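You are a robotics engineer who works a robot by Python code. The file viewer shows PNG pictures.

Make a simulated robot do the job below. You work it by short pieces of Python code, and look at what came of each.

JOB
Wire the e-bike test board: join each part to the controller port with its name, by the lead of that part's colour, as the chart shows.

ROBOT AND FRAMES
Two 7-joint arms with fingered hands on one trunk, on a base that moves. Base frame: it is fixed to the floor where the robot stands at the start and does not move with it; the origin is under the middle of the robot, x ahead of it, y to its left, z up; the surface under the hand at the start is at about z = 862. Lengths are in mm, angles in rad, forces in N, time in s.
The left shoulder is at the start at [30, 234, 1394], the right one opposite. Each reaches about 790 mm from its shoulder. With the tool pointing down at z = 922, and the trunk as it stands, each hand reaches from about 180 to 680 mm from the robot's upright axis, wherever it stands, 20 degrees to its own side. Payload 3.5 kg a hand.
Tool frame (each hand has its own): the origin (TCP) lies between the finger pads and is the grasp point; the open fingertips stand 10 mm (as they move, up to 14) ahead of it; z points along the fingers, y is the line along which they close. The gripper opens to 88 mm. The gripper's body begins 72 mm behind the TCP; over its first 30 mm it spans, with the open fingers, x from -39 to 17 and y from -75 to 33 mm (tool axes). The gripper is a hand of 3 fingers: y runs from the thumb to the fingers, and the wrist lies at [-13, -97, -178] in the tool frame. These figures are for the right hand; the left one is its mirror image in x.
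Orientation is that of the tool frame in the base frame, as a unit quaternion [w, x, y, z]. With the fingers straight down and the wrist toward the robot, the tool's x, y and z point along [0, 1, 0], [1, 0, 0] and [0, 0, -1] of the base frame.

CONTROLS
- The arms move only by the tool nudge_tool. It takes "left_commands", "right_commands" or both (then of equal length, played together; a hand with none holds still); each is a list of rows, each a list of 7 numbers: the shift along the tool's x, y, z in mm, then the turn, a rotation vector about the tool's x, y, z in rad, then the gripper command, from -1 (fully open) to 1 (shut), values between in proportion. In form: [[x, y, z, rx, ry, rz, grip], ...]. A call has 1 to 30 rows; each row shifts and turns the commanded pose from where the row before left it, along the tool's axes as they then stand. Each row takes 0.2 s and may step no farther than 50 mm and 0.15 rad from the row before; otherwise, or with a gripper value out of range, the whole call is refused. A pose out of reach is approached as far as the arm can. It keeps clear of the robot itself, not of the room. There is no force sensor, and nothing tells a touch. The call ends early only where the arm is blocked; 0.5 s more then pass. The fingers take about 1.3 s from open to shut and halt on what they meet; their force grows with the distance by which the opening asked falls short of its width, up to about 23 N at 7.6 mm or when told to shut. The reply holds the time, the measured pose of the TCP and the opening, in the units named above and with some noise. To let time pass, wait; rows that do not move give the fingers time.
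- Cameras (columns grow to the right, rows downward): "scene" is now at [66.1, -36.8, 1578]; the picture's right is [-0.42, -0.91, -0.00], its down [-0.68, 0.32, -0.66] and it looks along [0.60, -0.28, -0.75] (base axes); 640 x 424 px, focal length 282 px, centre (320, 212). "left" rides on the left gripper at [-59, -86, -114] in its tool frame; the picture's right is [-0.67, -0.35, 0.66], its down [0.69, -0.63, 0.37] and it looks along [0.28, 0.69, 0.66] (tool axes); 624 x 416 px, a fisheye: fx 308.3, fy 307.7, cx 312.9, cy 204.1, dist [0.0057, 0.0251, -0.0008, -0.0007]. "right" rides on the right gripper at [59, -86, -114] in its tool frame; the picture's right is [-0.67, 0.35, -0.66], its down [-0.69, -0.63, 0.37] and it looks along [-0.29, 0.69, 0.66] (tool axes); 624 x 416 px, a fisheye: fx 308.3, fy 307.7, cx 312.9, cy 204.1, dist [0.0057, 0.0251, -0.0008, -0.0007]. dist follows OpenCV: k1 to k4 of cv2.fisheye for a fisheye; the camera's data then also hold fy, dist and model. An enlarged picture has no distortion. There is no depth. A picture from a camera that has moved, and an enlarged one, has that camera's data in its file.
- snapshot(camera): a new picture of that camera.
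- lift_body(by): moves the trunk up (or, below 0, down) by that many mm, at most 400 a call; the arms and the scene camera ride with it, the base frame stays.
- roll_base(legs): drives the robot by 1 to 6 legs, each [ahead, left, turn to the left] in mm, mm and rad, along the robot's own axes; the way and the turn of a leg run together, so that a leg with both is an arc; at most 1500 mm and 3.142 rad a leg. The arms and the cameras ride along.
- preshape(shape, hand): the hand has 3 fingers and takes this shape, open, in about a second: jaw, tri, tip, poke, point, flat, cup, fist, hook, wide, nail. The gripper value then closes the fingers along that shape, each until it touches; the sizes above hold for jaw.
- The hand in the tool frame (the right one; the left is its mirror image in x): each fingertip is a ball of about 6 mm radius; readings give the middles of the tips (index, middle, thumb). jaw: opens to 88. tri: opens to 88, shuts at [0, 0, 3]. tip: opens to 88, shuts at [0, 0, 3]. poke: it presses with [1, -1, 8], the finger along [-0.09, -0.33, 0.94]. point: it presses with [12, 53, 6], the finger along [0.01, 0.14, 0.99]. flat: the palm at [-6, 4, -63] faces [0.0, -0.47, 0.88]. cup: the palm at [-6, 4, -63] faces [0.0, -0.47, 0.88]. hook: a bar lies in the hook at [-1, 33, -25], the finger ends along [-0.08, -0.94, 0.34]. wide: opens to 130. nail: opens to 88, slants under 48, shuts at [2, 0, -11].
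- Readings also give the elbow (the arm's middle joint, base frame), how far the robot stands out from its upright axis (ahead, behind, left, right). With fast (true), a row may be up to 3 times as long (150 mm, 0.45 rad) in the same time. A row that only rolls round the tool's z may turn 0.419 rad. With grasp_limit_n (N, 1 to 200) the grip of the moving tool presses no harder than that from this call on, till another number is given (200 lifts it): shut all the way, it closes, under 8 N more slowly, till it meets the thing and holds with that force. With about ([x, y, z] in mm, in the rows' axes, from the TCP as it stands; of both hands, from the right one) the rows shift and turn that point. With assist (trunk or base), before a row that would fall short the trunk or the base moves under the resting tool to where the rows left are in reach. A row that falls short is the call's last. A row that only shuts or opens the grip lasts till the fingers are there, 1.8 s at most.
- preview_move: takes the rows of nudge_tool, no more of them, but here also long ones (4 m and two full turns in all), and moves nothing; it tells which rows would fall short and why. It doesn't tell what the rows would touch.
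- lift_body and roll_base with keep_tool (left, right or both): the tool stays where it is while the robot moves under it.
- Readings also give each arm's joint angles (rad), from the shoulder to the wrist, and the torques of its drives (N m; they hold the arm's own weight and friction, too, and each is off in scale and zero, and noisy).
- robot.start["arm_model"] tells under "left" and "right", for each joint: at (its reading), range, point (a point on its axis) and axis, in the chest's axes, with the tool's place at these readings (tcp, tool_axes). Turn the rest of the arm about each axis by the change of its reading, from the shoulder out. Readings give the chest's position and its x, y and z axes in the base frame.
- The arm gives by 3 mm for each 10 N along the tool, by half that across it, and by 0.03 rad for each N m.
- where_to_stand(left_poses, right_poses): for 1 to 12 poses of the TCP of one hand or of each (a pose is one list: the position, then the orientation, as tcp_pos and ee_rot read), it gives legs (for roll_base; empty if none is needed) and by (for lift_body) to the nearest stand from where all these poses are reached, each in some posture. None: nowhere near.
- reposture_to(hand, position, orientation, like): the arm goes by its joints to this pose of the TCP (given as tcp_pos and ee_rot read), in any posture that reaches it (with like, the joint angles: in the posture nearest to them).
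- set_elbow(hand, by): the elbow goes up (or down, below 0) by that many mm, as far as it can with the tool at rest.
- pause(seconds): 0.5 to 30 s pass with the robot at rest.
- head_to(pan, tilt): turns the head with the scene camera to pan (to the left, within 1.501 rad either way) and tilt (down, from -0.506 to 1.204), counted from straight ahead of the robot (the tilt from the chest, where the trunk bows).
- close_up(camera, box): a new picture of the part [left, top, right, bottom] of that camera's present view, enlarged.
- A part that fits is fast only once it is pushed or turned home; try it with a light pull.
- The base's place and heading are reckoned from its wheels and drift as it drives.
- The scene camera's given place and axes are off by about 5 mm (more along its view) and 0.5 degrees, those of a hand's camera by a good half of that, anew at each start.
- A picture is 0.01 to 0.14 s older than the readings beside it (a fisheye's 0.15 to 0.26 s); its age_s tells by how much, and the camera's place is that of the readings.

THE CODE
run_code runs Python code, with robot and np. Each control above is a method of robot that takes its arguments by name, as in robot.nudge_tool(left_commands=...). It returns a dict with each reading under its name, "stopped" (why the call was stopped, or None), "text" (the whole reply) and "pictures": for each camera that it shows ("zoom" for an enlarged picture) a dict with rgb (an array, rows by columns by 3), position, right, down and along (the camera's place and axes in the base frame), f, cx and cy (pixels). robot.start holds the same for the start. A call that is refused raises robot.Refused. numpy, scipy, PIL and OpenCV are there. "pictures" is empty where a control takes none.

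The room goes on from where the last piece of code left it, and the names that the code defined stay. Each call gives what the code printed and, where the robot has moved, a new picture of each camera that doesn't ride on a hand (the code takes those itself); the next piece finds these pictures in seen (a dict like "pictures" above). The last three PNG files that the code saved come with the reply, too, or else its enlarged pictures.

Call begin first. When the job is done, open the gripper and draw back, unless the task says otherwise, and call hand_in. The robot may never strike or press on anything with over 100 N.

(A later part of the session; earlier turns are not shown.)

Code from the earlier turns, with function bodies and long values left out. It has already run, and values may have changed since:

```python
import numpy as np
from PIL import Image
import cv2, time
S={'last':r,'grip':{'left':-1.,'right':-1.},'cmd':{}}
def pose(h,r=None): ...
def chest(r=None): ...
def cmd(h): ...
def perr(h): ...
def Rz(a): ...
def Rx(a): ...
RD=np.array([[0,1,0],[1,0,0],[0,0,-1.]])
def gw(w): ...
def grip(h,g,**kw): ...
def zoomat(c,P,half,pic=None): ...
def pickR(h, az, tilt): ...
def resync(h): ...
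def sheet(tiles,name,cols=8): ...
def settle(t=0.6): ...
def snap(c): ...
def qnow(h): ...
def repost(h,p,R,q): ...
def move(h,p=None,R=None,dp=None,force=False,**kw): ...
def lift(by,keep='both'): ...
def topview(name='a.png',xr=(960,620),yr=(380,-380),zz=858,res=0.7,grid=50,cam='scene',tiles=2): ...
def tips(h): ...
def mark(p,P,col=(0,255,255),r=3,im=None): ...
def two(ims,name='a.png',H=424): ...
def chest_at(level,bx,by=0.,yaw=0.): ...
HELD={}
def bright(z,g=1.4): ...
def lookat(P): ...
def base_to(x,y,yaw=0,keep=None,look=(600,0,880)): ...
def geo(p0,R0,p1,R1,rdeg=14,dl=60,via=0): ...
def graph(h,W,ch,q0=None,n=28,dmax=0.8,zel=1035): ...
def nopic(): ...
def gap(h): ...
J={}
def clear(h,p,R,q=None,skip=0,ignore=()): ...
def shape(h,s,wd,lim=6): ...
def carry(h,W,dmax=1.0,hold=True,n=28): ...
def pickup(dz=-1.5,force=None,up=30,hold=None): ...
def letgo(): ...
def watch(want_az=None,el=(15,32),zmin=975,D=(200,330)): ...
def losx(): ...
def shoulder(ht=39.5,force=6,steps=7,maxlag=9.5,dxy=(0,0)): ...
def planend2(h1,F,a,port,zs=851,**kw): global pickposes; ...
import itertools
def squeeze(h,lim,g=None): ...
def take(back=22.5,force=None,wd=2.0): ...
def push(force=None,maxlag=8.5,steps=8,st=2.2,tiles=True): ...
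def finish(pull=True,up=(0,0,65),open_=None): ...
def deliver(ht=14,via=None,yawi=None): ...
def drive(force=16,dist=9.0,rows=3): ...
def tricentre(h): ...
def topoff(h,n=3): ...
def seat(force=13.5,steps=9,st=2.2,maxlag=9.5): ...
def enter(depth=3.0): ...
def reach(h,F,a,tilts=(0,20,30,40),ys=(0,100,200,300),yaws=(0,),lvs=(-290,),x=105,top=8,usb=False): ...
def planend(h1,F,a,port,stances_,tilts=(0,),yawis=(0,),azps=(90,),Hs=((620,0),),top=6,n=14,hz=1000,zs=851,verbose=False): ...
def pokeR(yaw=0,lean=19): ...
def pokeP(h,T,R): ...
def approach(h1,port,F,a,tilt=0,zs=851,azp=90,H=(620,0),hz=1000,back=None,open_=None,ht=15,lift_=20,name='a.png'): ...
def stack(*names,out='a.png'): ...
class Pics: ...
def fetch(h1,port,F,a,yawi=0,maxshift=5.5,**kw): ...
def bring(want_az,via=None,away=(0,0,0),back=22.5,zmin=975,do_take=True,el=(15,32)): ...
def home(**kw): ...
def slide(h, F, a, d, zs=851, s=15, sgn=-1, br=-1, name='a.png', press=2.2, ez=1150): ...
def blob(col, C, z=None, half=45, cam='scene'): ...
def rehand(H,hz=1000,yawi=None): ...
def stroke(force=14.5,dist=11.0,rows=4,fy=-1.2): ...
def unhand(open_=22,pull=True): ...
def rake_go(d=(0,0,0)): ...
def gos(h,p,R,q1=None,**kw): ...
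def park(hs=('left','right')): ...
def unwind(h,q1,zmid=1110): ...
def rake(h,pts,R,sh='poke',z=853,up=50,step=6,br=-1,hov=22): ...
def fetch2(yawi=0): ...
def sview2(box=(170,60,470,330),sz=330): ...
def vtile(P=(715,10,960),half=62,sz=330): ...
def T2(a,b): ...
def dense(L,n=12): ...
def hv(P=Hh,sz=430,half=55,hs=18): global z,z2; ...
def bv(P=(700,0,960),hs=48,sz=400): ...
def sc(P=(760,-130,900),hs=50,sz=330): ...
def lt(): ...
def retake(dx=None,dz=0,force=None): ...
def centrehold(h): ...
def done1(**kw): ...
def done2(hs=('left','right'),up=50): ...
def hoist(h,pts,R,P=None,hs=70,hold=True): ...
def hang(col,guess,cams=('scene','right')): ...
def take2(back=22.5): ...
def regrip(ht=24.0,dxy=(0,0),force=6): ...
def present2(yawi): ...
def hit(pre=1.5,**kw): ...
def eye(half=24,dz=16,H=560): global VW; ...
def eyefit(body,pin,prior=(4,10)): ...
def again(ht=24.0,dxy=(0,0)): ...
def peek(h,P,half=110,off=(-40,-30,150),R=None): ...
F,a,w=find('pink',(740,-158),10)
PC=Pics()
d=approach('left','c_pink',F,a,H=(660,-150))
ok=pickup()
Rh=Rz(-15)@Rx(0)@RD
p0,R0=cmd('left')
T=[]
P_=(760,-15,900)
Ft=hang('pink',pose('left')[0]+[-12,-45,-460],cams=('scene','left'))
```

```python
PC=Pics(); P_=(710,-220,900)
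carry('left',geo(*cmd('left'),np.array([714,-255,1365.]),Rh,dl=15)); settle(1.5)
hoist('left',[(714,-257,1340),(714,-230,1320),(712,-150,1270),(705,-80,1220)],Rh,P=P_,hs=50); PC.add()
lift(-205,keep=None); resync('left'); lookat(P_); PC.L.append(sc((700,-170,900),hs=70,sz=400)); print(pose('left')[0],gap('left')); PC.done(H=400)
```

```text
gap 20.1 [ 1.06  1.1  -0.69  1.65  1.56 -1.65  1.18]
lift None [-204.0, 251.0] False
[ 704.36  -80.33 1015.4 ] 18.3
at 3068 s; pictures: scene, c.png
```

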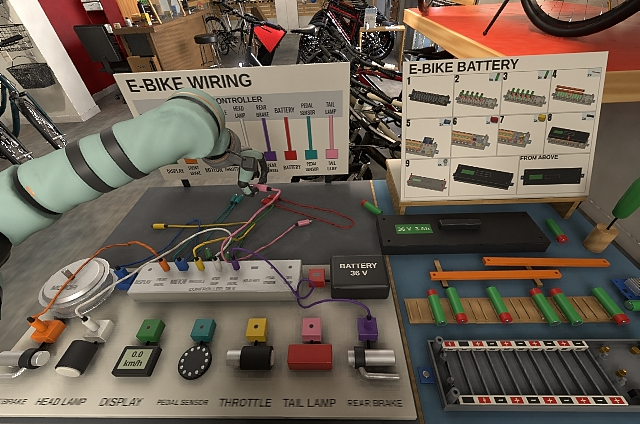

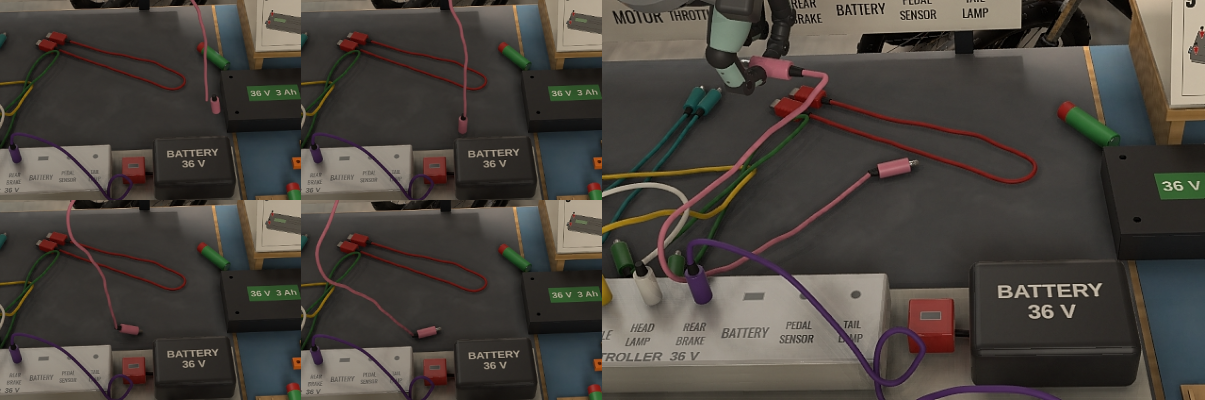

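```python
present2(30)
```

```text
held [  4.1   2.  -12.9] [ 1.    0.05 -0.09] | a [ 0.05  0.76 -0.64] tip-port [  53.7 -139.2   92.9]  ties [None, None]
pinch 7.8 behind front, outward -1.8, pivot -4.9 deg, gap 19.6
take posture [ 1.6  0.4 -1.2  1.5  1.1 -0.8  1.9] [('ctrl', 106), ('batt', 117), ('p_red', 121)]
h2 camera says [-1.1 -0.  -1.7] [0.06 0.   0.01]
at 3085 s; pictures: scene, c.png
```

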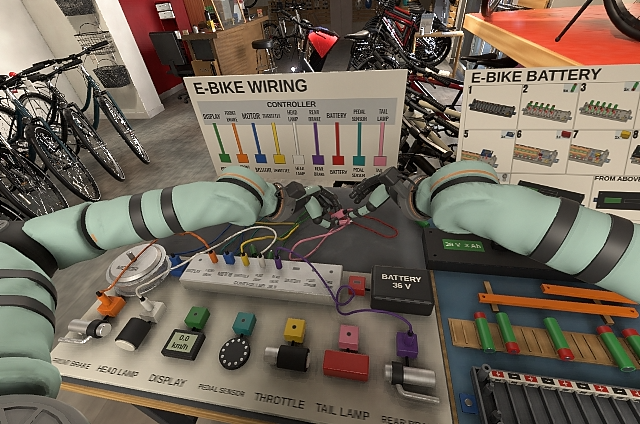

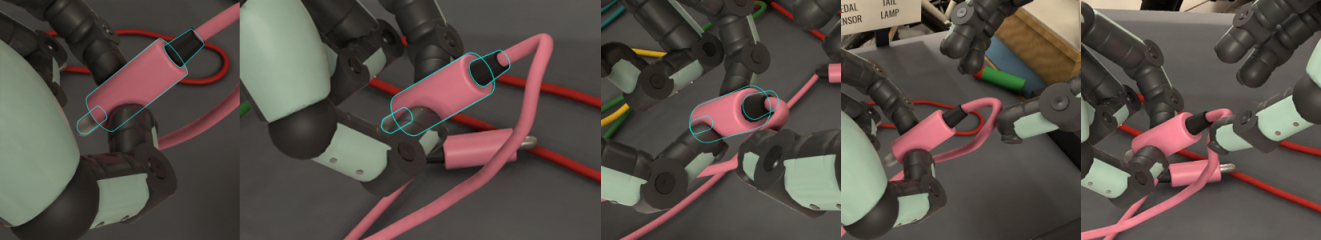

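```python
def take2(back=22.5,dx=0):
    h=J['h2']
    if dx:
        F,a,w=J['seen']; J['seen']=(F+cmd(h)[1][:,0]*dx,a,w)
    take(back=back,force=9 if J['usb'] else 6,wd=0); c=tricentre(h); print('centre',c.round(1))
    if not J['usb']:
        for k in range(2):
            c=tricentre(h); t=np.array(S['last'][h+'_fingertips'])
            if abs(t[0,1]-t[1,1])>4.5 or gap(h)<15.5: retake(dx=np.sign(c[0])*max(1.5,0.85*abs(c[0])))
        centrehold(h)
take2(dx=2.0)
```

```text
[[7.8, 5.9, 2.3], [-7.0, 7.9, 3.1], [-0.1, -10.3, 3.0]] gap 17.2 w 7.3
centre [-0.5 -0.1  2.8]
at 3090 s; pictures: scene, b.png
```

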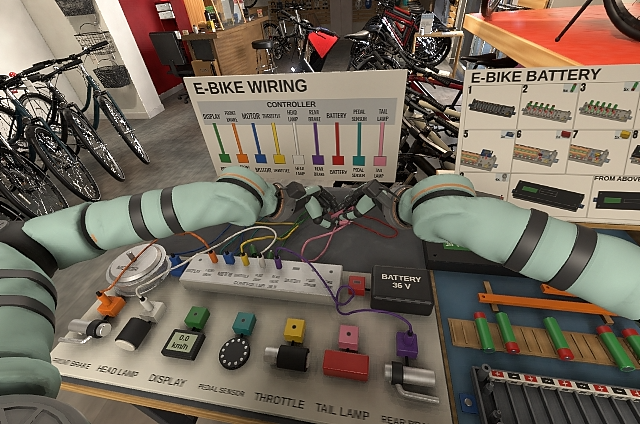

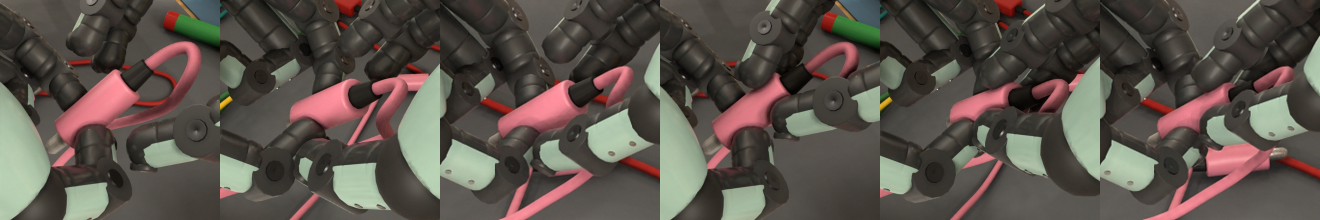

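```python
_letgo=letgo
def letgo():
    h=J['h2']; old={k:(v.copy() if hasattr(v,'copy') else v) for k,v in HELD[h].items()}; _letgo()
    if HELD[h]['a'][2]<np.cos(np.radians(15)): print('fit doubtful, nominal kept'); HELD[h]=old
bring(80,do_take=False)
```

```text
held [-1.   1.  27.8] [ 0.05 -0.02  1.  ] | a [ 0.03  0.8  -0.6 ] tip-port [  52.5 -137.8   91.3]  ties [None, None]
clear at seat [('p_red', 52), ('board', 68), ('plug_c_purple', 73)]
observer left [660. -44. 987.] view from [-0.02  0.9   0.43] dist 268 64
held [-1.2 -0.3 22.5] [-0.02  0.02  1.  ] | lean [ 4.  -2.3] tip-port [-1.4 -0.5 17.9]  ties [[-0.1, 0.3, -0.1], None]
right at [ 610.02 -141.06  937.4 ] w 7.2 q [ 1.71  0.17 -1.25  1.32  1.43 -1.31  1.17] elbow [ 407. -465. 1117.]
held [-0.6 -1.6 25.6] [ 0.04 -0.08  1.  ] | lean [-6.7 -0.3] tip-port [-2.9 -0.9  5. ]  ties [None, None]
right at [ 609.66 -140.34  933.9 ] w 7.2 q [ 1.68  0.19 -1.28  1.43  1.25 -1.28  1.27] elbow [ 408. -474. 1112.]
held [ 0.6 -1.4 25.3] [ 0.03 -0.07  1.  ] | lean [0.6 0.4] tip-port [0.2 1.6 2.1]  ties [None, None]
entered: lag [0.28 0.84 1.06]
[[7.7, 5.6, 3.6], [-7.0, 7.9, 3.1], [-0.5, -11.4, 2.5]]
at 3113 s; pictures: scene, c.png
```

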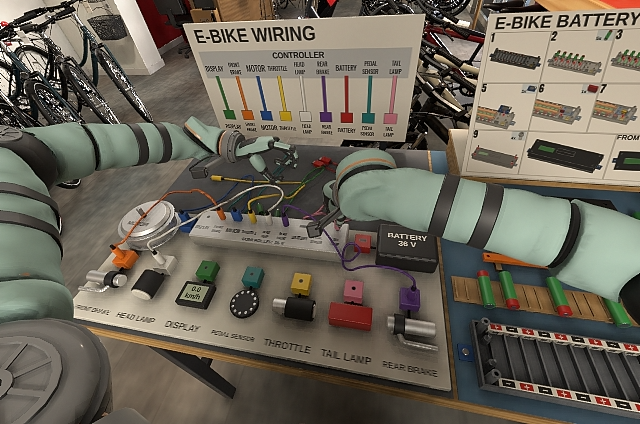

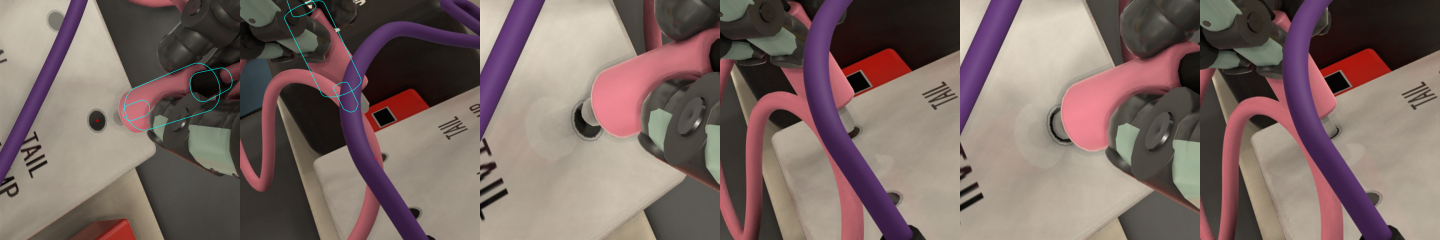

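```python
move('left',dp=[0,20,50],step=20,quiet=True); watch(want_az=140,el=(20,36)); eye(half=24,dz=16,H=480)
```

```text
observer left [662. -52. 996.] view from [-0.24  0.79  0.56] dist 243 98
tip-port [ 0.5 -0.3 -2.6] lean [0.5 0.3] [None, None]
at 3117 s; pictures: scene, a.png
```

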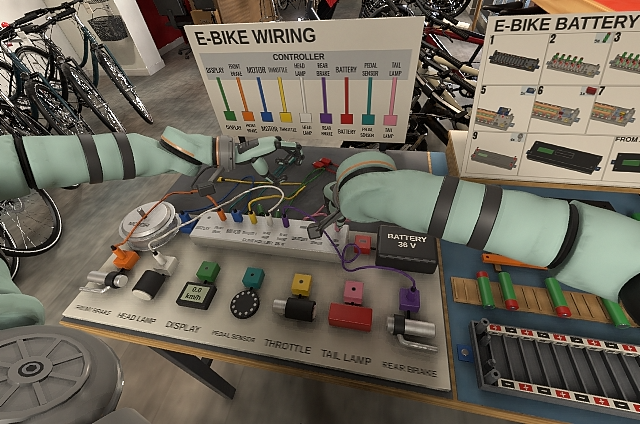

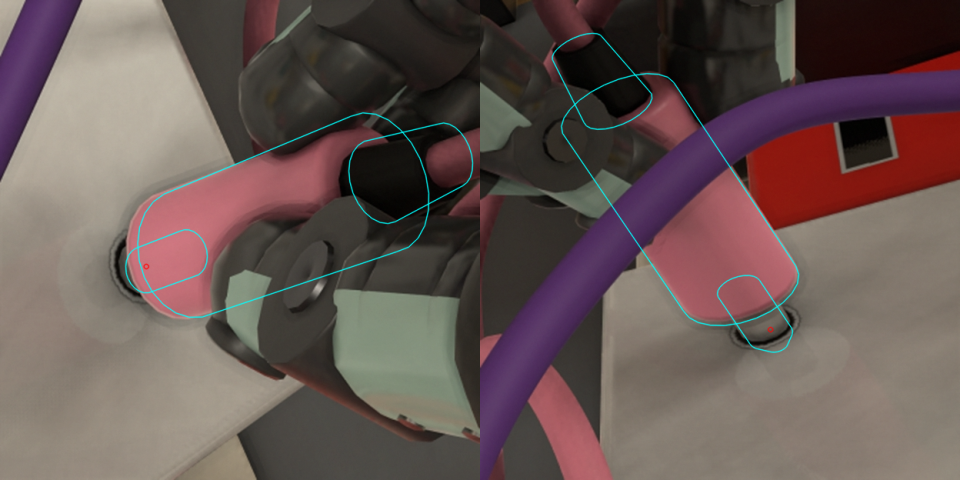

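```python
hit()
```

```text
height 23.5 lag 4.9 top [ 0.7 -0.7] [[6.4, 2.6, 3.5], [-10.3, 6.8, 3.9], [-0.8, -8.7, 2.4]]
at 3119 s; pictures: scene, a.png
```

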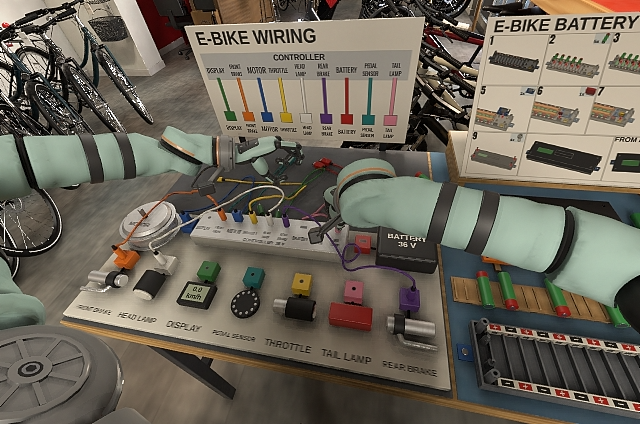

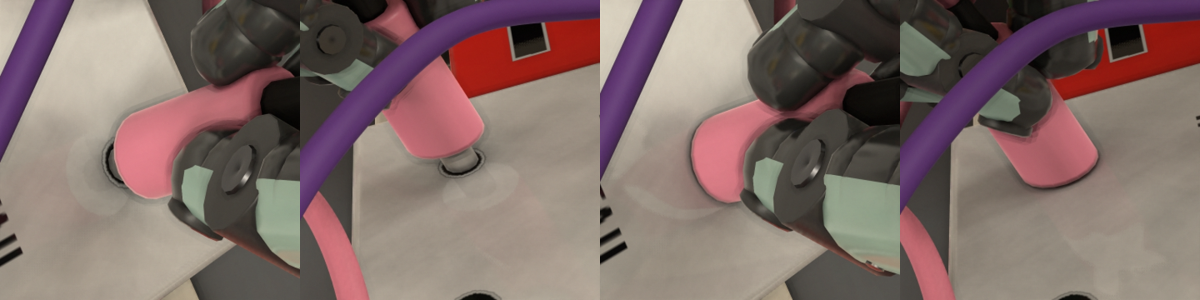

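```python
PC=Pics(); again(); PC.add(); done1(); PC.add(); PC.done(H=260)
```

```text
regrip [[7.1, 5.8, 3.5], [-7.1, 7.8, 3.6], [-0.2, -11.5, 2.9]] [-1.1 -0.9  3.3] gap 18.3
['23.8/2.0', '23.3/3.7', '22.2/4.8', '21.9/6.7'] [[6.7, 3.8, 2.6], [-8.9, 7.1, 4.4], [0.3, -9.7, 2.5]]
pull lag -0.5
front over the socket -1.8, off [ 0.7 -0.6] lean [-2.  -0.9]
d -1.7884038424435857
at 3139 s; pictures: scene, c.png
```

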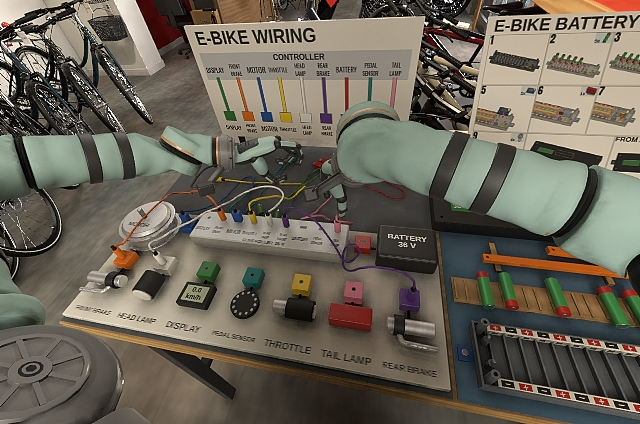

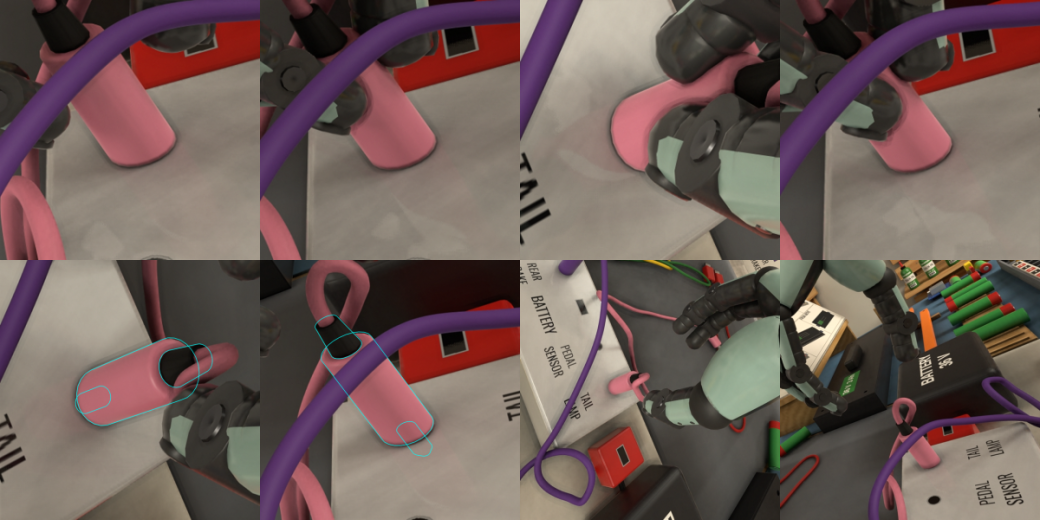

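```python
done2(); base_to(80,90,0,look=(620,60,880)); lookat((720,30,870)); topview('a.png',xr=(940,460),yr=(320,-300),res=0.54,tiles=2)
```

```text
10 ['c_blue', 'c_orange', 'c_pink', 'c_purple', 'c_white', 'c_yellow', 'p_blue', 'p_orange', 'p_purple', 'p_white']
reloc shift [-0.87 -1.38] deg 0.13 res [0.26 0.31 0.09 0.11 0.12]
stance [  80.9   91.6   -0.2 -237. ]
at 3161 s; pictures: scene, a.png
```

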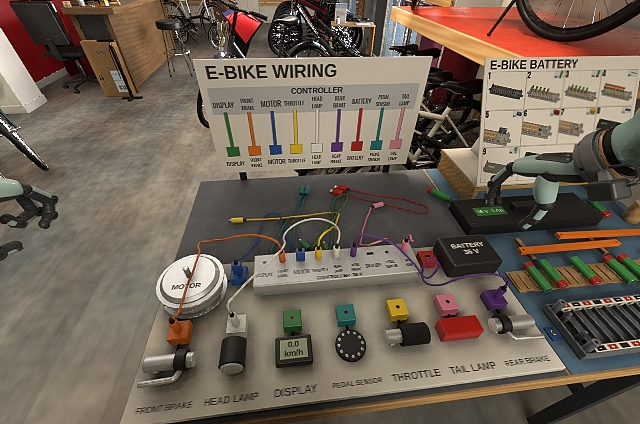

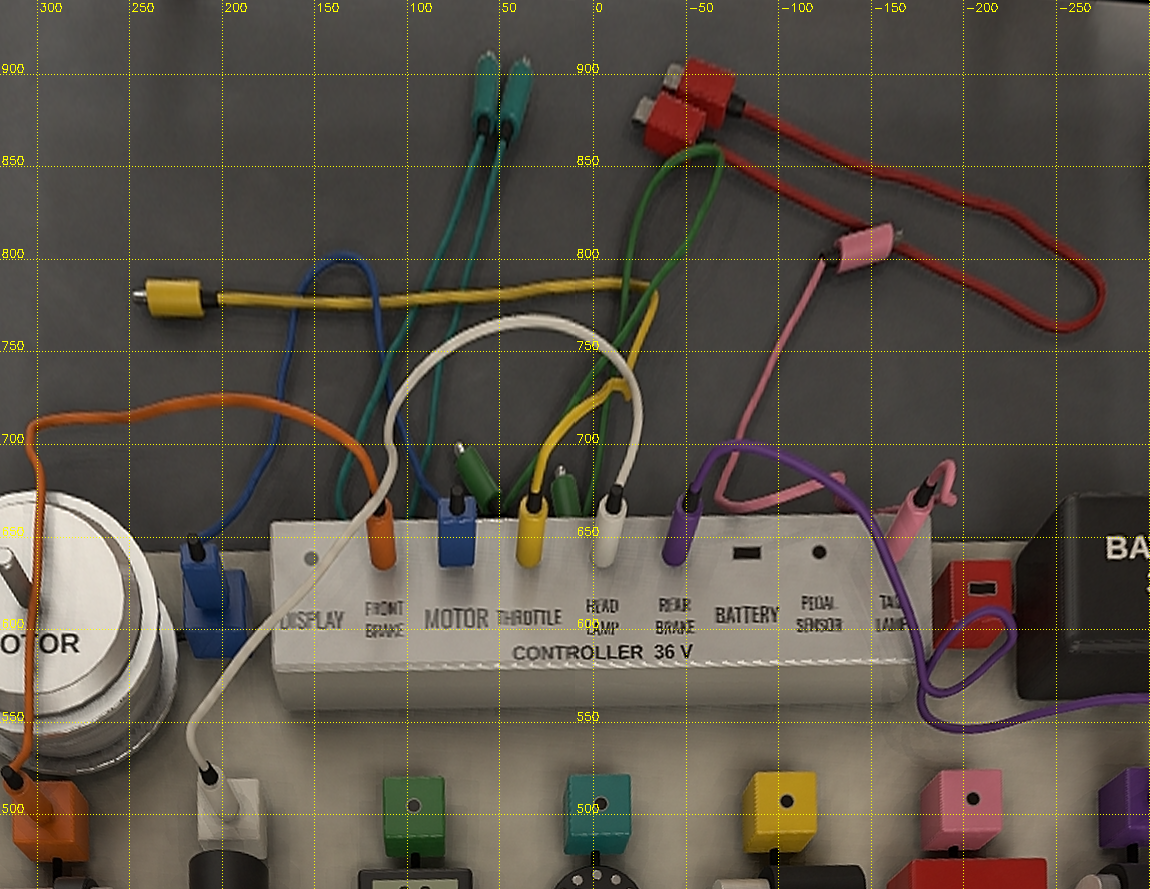

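```python
for az in (-32,148):
    for h_ in ('right','left'):
        out=[]
        for (y_,yw),tilt in itertools.product([(0,0),(100,0),(-100,0),(100,25),(200,25),(0,25),(-150,-25),(-250,-25),(-50,-25)],(0,20,35,-20,-35)):
            R=pickR(h_,az,tilt); C=np.array([820,-53,858.]); ch=chest_at(-280,90,y_,yw); W=[(C+[0,0,100]-R@[0,0,3],R),(C-R@[0,0,3],R)]
            path,c=graph(h_,W,ch,n=12,dmax=0.8)
            if path: out.append((round(c,1),y_,yw,tilt,path[1].round(1).tolist()))
        out.sort(); print(az,h_,out[:3])
z=zoomat('scene',(810,-40,858),20); r=snap('right'); z2=zoomat('right',(810,-40,858),32,r); two([bright(z,1.5),bright(z2,1.5)],'a.png',H=520); s1=z['rgb'].shape[0]/520; s2=z2['rgb'].shape[0]/520
```

```text
-32 right [(0.1, 0, 0, 20, [1.9, 0.5, -2.1, 0.9, -0.9, 0.5, 2.4]), (0.1, 0, 25, -20, [1.5, 1.2, -1.5, 0.9, -0.9, 1.2, 2.0]), (0.1, 0, 25, 0, [1.5, 1.3, -1.5, 1.3, -1.3, 0.8, 2.5])]
-32 left [(0.1, -150, -25, 20, [1.5, 1.2, -1.5, 0.9, -1.0, 1.4, 0.6]), (0.1, -50, -25, 20, [1.5, 1.0, -1.5, 0.9, -1.0, 1.3, 0.8]), (0.1, -50, -25, 35, [1.5, 1.2, -1.5, 1.2, -0.8, 0.9, 0.8])]
148 right [(0.2, 0, 25, -35, [1.8, 0.6, -2.1, 0.7, -2.2, 2.1, -0.7]), (0.2, 100, 25, -35, [1.8, 0.9, -2.1, 1.1, 2.2, -2.0, -2.3]), (0.2, 200, 25, -35, [1.8, 1.2, -2.1, 1.2, 2.0, -1.9, -2.4])]
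148 left [(0.1, -250, -25, 20, [1.8, 1.0, -2.1, 1.0, 2.1, -1.8, 2.2]), (0.1, -150, -25, 20, [1.8, 0.8, -2.1, 0.8, 2.3, -1.9, 2.3]), (0.1, -100, 0, -20, [1.8, 0.2, -1.8, 0.7, -2.3, 1.4, -1.4])]
at 3161 s; pictures: a.png
```

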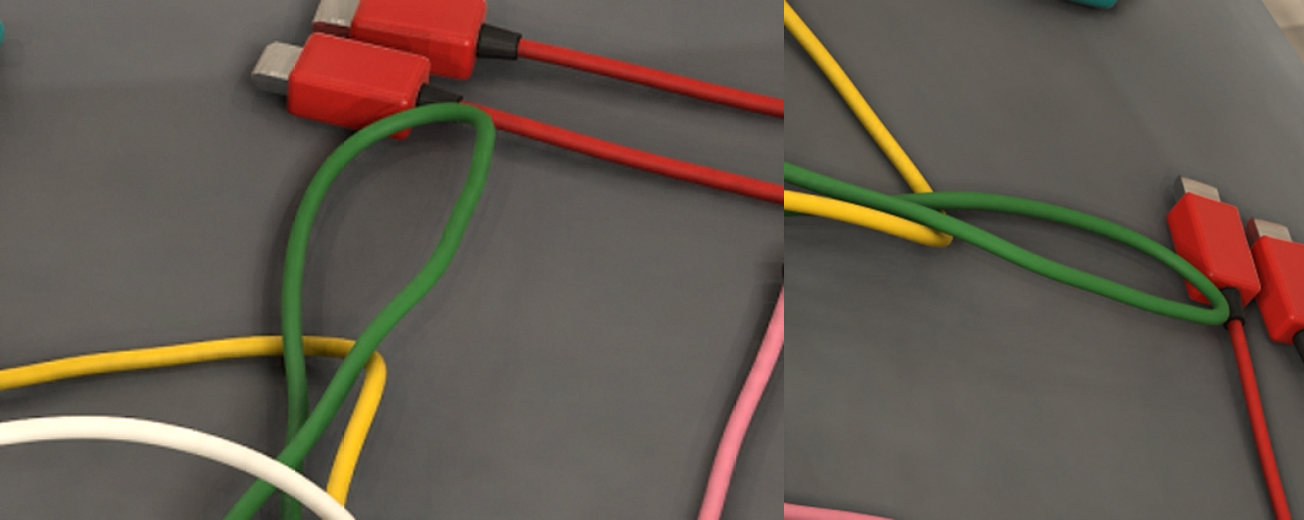

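```python
B1=dense([(900,205),(960,232),(1020,258),(1080,281),(1140,300),(1200,317),(1222,316)]); B2=dense([(900,203),(960,200),(1020,205),(1080,220),(1140,245),(1190,273),(1218,300)])
for B,A in ((B1,[(375,338),(410,298),(440,262),(465,210),(482,165)]),(B2,[(292,330),(295,260),(308,205),(335,163),(385,128),(440,112)])):
    for a_ in A:
        rs=[T2(a_,b) for b in B]; i=int(np.argmin([r_[1][0] for r_ in rs])); print(a_,rs[i][0].round(1),rs[i][1][0])
nopic()
```

```text
(375, 338) [774.1 -31.1 870.2] 0.01
(410, 298) [784.5 -39.8 870.9] 0.02
(440, 262) [794.5 -47.5 871.5] 0.16
(465, 210) [812.1 -55.8 869.9] 0.14
(482, 165) [827.  -62.1 869. ] 0.17
(292, 330) [790.9 -17.5 858.7] 0.11
(295, 260) [814.5 -21.5 857.1] 0.19
(308, 205) [834.3 -27.1 854.7] 0.2
(335, 163) [850.3 -35.4 852.8] 0.11
(385, 128) [859.5 -47.7 854.5] 0.03
(440, 112) [855.6 -58.7 860.7] 0.42
at 3161 s; pictures: a.png
```

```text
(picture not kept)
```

```python
base_to(90,0,25,look=(620,0,880)); lift(-30,keep=None)
Cg=np.array([806,-53,870.]); Rg=pickR('right',-25,5); W=[(Cg+[0,0,110]-Rg@[0,0,3],Rg),(Cg+[0,0,24]-Rg@[0,0,3],Rg),(Cg-Rg@[0,0,3],Rg)]
Wh=W+[(Cg+[-20,-10,dz],Rg) for dz in (70,140,210,270)]
path,c=graph('right',Wh,chest(),dmax=0.7); print(c,[q.round(1) for q in path],clear('right',*W[2],path[2],skip=30,ignore=('mat',)))
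shape('right','jaw',18,lim=5); assert gos('right',*W[0],q1=path[0]); assert repost('right',*W[1],path[1]); settle(0.6); eR=perr('right')[0]
lookat(Cg); z=zoomat('scene',Cg+[0,0,10],20); z2=zoomat('right',Cg+[0,0,10],80)
two([mark(z,[Cg],im=bright(z,1.4)),mark(z2,[Cg],im=bright(z2,1.4))],'a.png',H=480); print(eR,tips('right'))
```

```text
reloc shift [-0.14  0.77] deg 0.04 res [0.09 0.1  0.04 0.02 0.02]
stance [  88.4   -0.5   24.9 -237. ]
lift None [-181.0, 273.0] False
0.538000418528075 [array([ 1.5,  1.4, -1.2,  1.3, -1.6,  1.2,  2.3]), array([ 1.3,  1.3, -1.2,  1.3, -1.5,  1. ,  2.4]), array([ 1.3,  1.3, -1.2,  1.3, -1.5,  0.9,  2.4]), array([ 1.4,  1.4, -1.2,  1.4, -1.5,  1. ,  2.4]), array([ 1.5,  1.4, -1.2,  1.4, -1.6,  1.2,  2.4]), array([ 1.7,  1.4, -1.2,  1.3, -1.6,  1.4,  2.3]), array([ 1.8,  1.4, -1.2,  1.2, -1.7,  1.6,  2.2])] [('plug_c_pink', 80), ('ctrl', 90), ('plug_c_purple', 96)]
[-0.1   0.65 -0.69] [[808.57 -36.31 892.93]
 [820.45 -42.5  893.72]
 [798.75 -66.37 893.47]]
at 3184 s; pictures: scene, a.png
```

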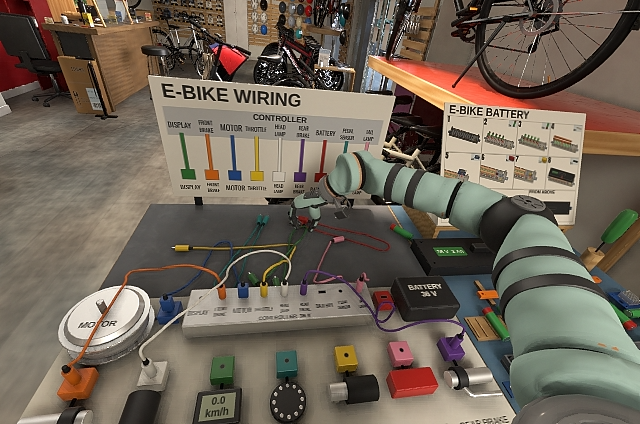

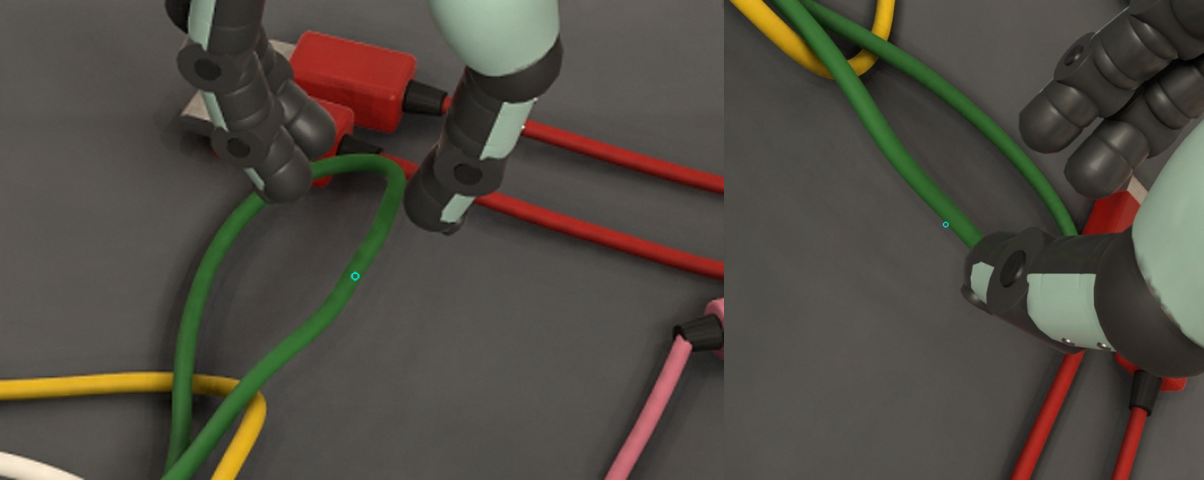

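```python
move('right',Cg-Rg@[0,0,0.5]-0.7*eR,step=5,quiet=True,force=True); settle(0.5); squeeze('right',6,1.0); settle(0.7); print(gap('right'),S['last']['right_fingertips'])
t0=cv2.resize(bright(zoomat('right',Cg,60),1.4),(330,330))
move('right',dp=[0,0,45],step=8,quiet=True,force=True); settle(0.5); print(gap('right'))
t1=cv2.resize(bright(zoomat('right',Cg+[0,0,45],60),1.4),(330,330)); Image.fromarray(np.hstack([t0,t1,sc((760,-10,890),hs=42)])).save('a.png')
```

```text
10.05 [[6.4, 3.9, 3.6], [-10.2, 3.0, 5.4], [0.0, -6.6, 5.5]]
10.1
at 3190 s; pictures: scene, a.png
```

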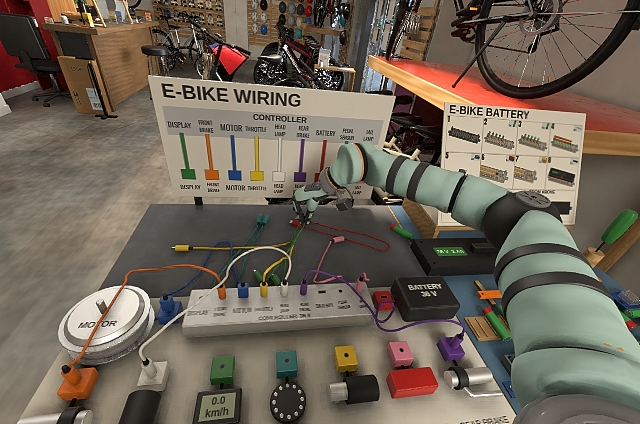

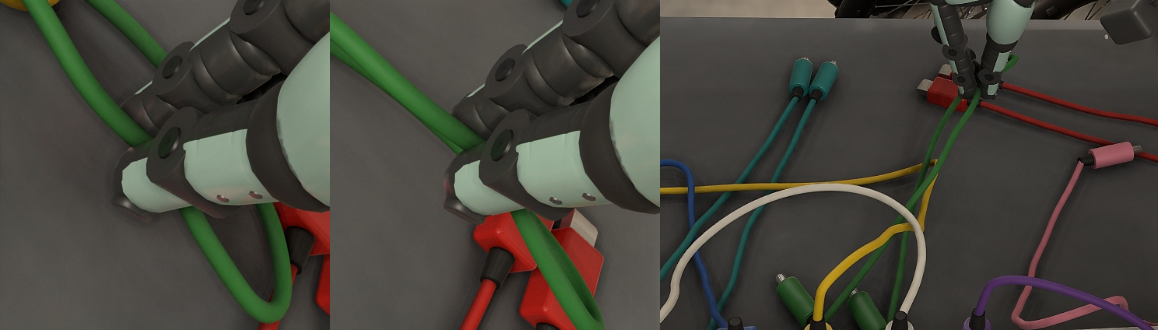

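```python
hoist('right',[(812,0,975),(812,20,1040),(800,25,1100),(785,25,1165)],Rg,P=(750,10,930),hs=55,hold=False)
```

```text
gap 9.5 [ 1.97  1.17 -1.22  1.08 -1.75  1.6   2.35]
at 3200 s; pictures: scene, a.png
```

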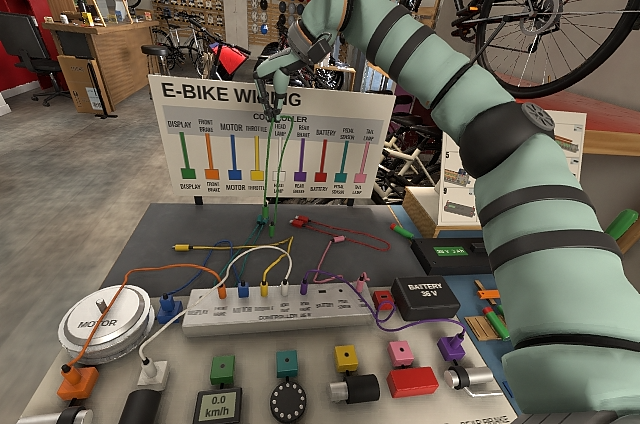

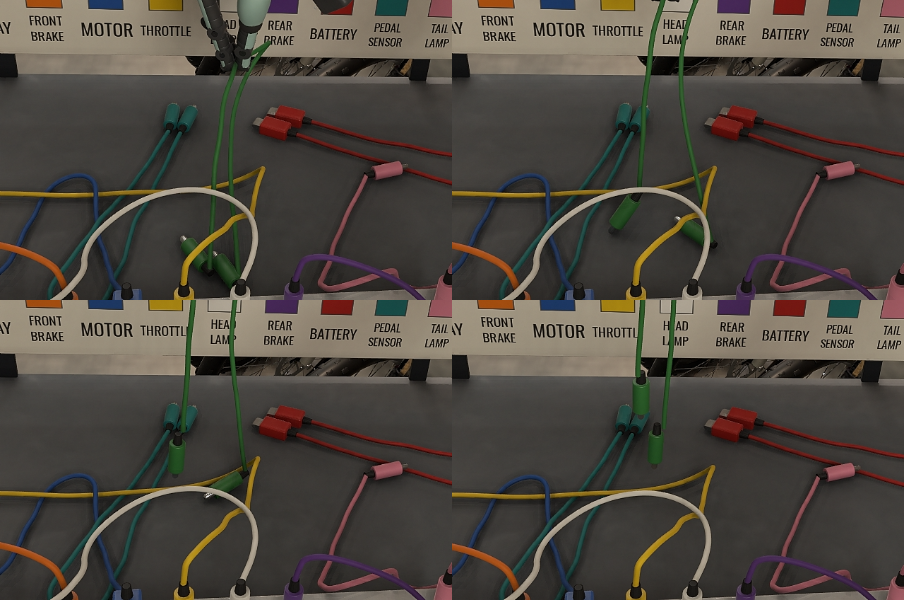

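```python
carry('right',geo(*cmd('right'),np.array([770,10,1185.]),Rg,dl=30),hold=False); carry('right',geo(*cmd('right'),np.array([690,-265,1185.]),Rg,dl=30),hold=False); lookat((700,-250,930)); settle(2.5)
z=zoomat('scene',(700,-265,930),40); r=snap('right'); z2=zoomat('right',(700,-265,930),70,r); two([bright(z,1.4),bright(z2,1.4)],'a.png',H=520); s1=z['rgb'].shape[0]/520; s2=z2['rgb'].shape[0]/520; print(gap('right'),qnow('right'))
```

```text
9.5 [ 1.84  1.94 -1.15  1.4  -1.58  1.89  1.87]
at 3220 s; pictures: scene, a.png
```

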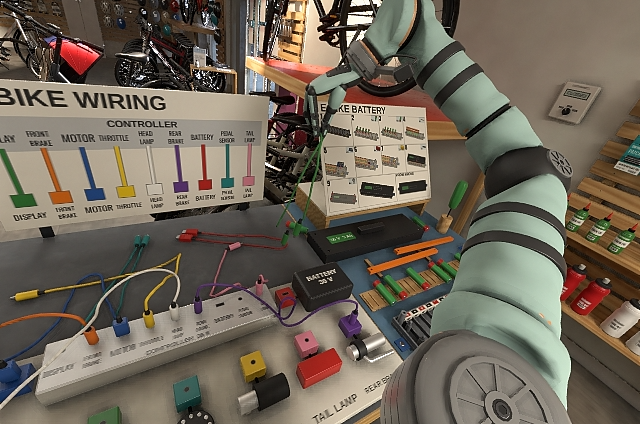

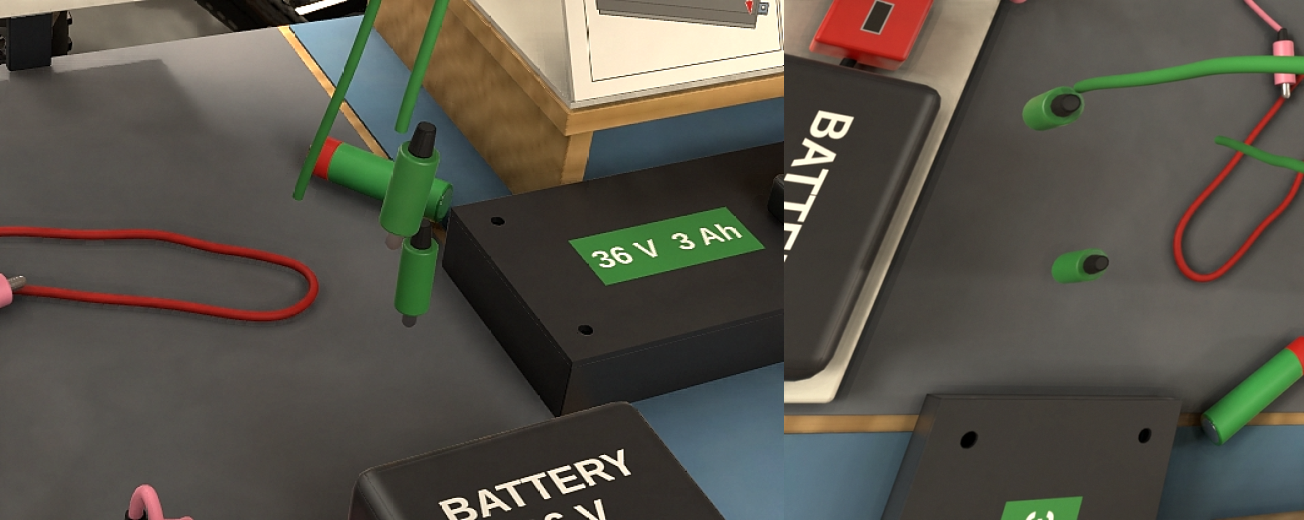

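```python
settle(5.0); T=[]; P_=(710,-220,890)
def steps(h,pts,R=None,step=6,hs=48):
    for v in pts:
        move(h,np.array(v[:3],float),R,step=step,quiet=True); settle(v[3] if len(v)>3 else 0.5); T.append(sc(P_,hs=hs,sz=280))
steps('right',[(672,-283,1150,1.5),(672,-283,1118),(700,-262,1095),(738,-250,1085,2.0)])
sheet(T,'a.png',2); print(gap('right'))
```

```text
9.5
at 3240 s; pictures: scene, a.png
```

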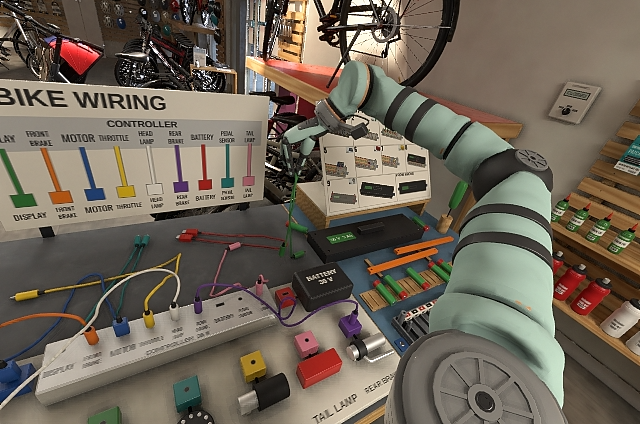

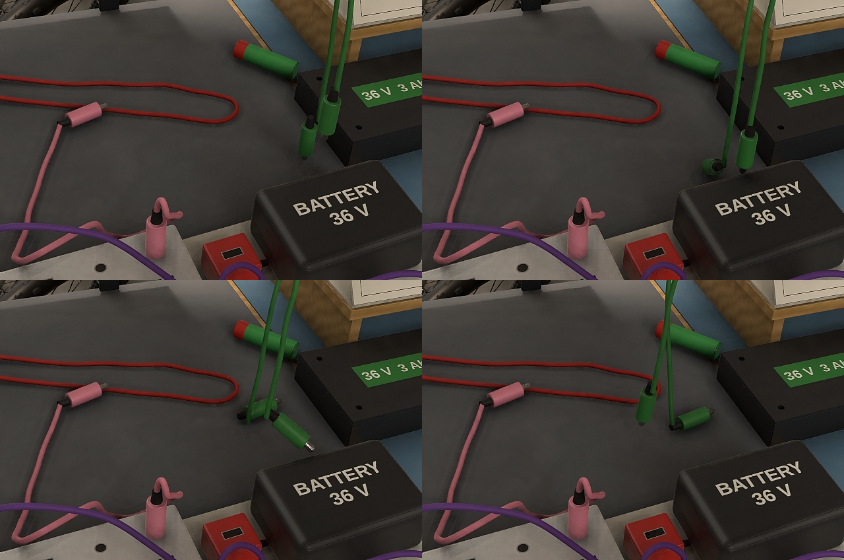

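```python
T=[]; P_=(715,-190,890)
steps('right',[(738,-205,1078,1.0),(738,-195,1052),(742,-150,1015),(745,-105,965)],hs=52)
sheet(T,'a.png',2); print(gap('right'),qnow('right'))
```

```text
9.5 [ 1.59  1.67 -1.44  1.7  -1.4   0.92  2.44]
at 3255 s; pictures: scene, a.png
```

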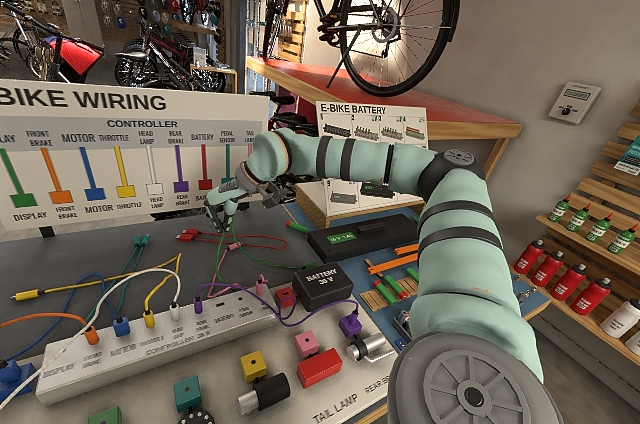

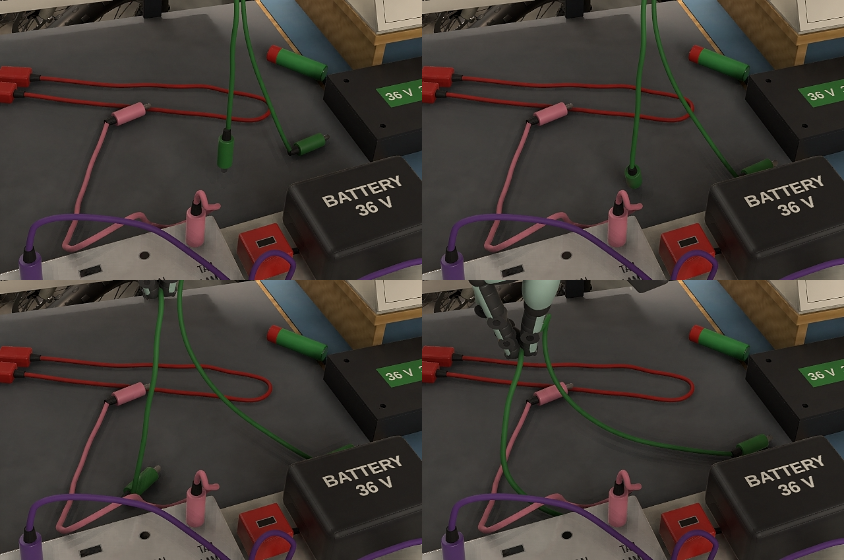

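```python
move('right',[775,-75,935],step=7,quiet=True); grip('right',gw(36)); settle(0.6); move('right',dp=[0,-10,70],step=10,quiet=True,force=True); park(('right',))
lookat((720,-150,870)); topview('a.png',xr=(920,600),yr=(80,-350),res=0.42,tiles=1)
```

```text
right width 36.1 tips [[5.2, 24.4, 2.9], [-9.5, 23.9, 3.1], [-0.3, -25.2, 3.1]]
at 3272 s; pictures: scene, a.png
```

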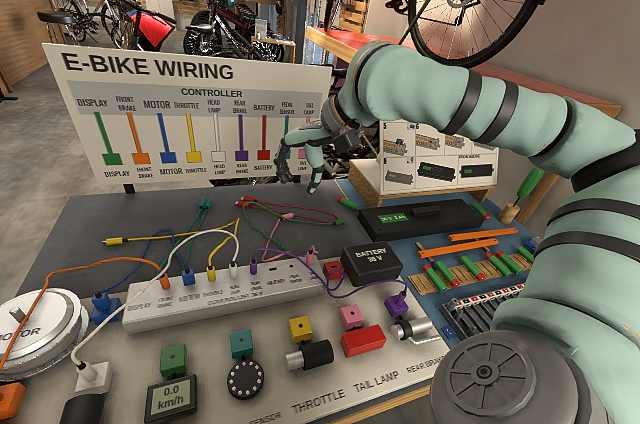

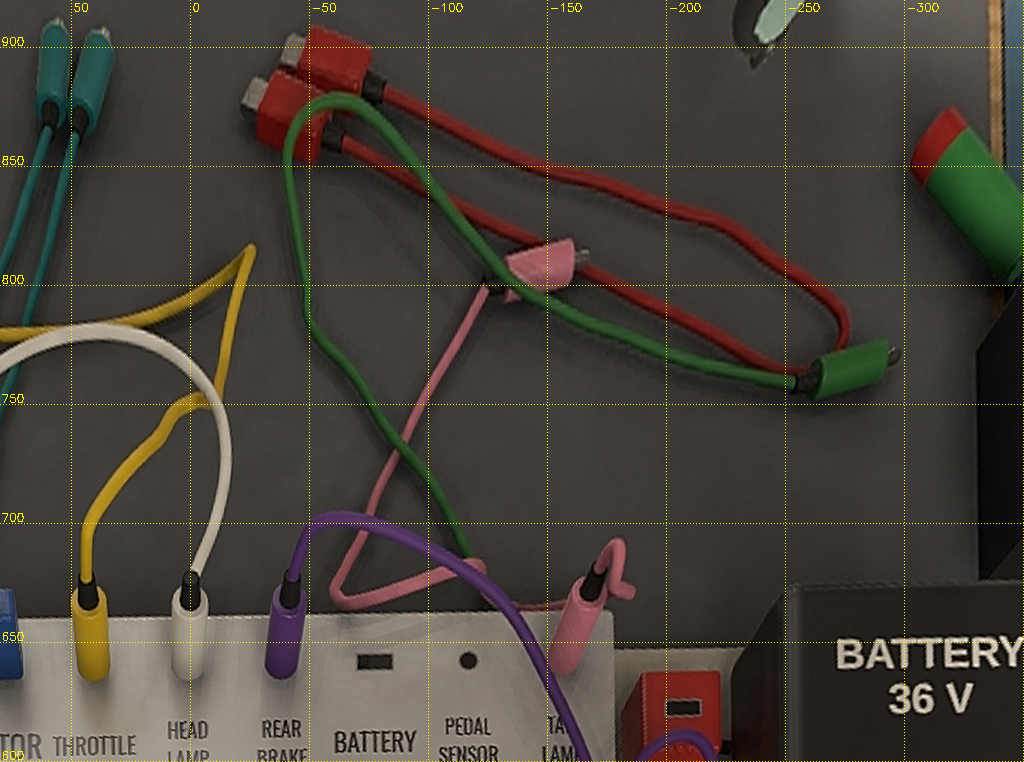

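```python
base_to(85,-100,10,look=(620,-120,880))
rake('right',[(792,-293),(793,-266),(796,-238)],pokeR(10,19))
```

```text
reloc shift [-0.27  1.95] deg 0.01 res [0.25 0.26 0.15 0.14 0.2 ]
stance [  80.6  -96.8    9.8 -269. ]
clear [('nb_pack', 3), ('nb_pack', 22), ('batt', 34)] [ 1.4  1.3 -1.4  1.6  0.7 -0.7  1.5]
at 3284 s; pictures: scene, a.png
```

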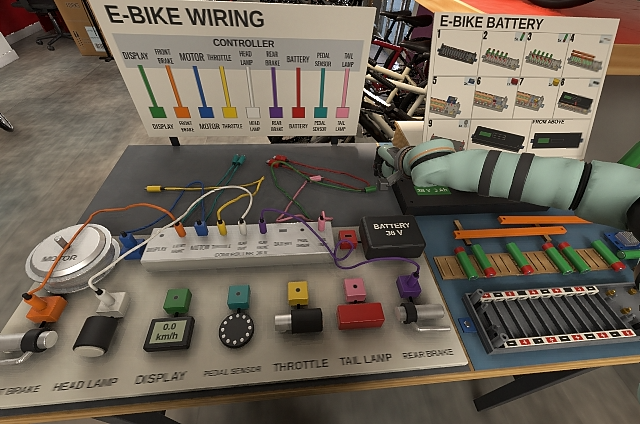

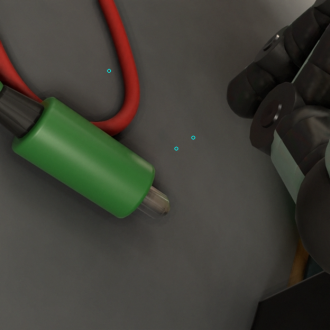

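```python
h,R,pts,e,up,step,g=J['rk']; out=[]
for yw,ln in itertools.product((10,-10,-25,-40),(19,8,0)):
    R_=pokeR(yw,ln); W=[(p_-R_@g,R_) for p_ in [pts[0]+[0,0,40]]+pts]; path,c=graph(h,W,chest(),q0=qnow(h),dmax=0.9)
    print(yw,ln,None if not path else (round(c,1),[clear(h,*w_,q,skip=35,ignore=('mat',))[0] for w_,q in zip(W[1:],path[1:])]))
nopic()
```

```text
10 19 (0.1, [('nb_pack', 3), ('nb_pack', 22), ('batt', 34)])
10 8 (0.7, [('nb_pack', 17), ('nb_pack', 34), ('nb_pack', 56)])
10 0 (1.5, [('nb_pack', 23), ('nb_pack', 41), ('nb_pack', 63)])
-10 19 (0.8, [('nb_pack', 24), ('batt', 39), ('batt', 41)])
-10 8 (0.8, [('nb_pack', 24), ('nb_pack', 49), ('plug_c_pink', 67)])
-10 0 (1.2, [('nb_pack', 23), ('nb_pack', 47), ('nb_pack', 74)])
-25 19 (2.0, [('nb_pack', 30), ('batt', 42), ('plug_c_pink', 30)])
-25 8 (1.8, [('nb_pack', 26), ('nb_pack', 52), ('plug_c_pink', 68)])
-25 0 (1.9, [('nb_pack', 23), ('nb_pack', 48), ('nb_pack', 74)])
-40 19 None
-40 8 (3.4, [('nb_pack', 22), ('nb_pack', 49), ('plug_c_pink', 68)])
-40 0 (3.2, [('nb_pack', 18), ('nb_pack', 45), ('nb_pack', 73)])
at 3284 s; pictures: a.png
```

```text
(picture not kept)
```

```python
R_=pokeR(-10,15); move('right',dp=[0,5,20],step=8,quiet=True); carry('right',geo(*cmd('right'),pts[0]+[0,0,35]-R_@g,R_,rdeg=8),hold=False); settle(0.5)
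J['rk']=('right',R_,pts,perr('right')[0]*0.7,60,5,g); rake_go(); move('right',dp=[-60,-30,70],step=25,quiet=True)
lookat((760,-200,860)); topview('a.png',xr=(920,640),yr=(20,-350),res=0.42,tiles=1)
```

```text
[-1.1 -0.9 -0.8] [-0.8  0.5  0.5] [-1.  -0.1 -0.6]
at 3299 s; pictures: scene, b.png, a.png
```

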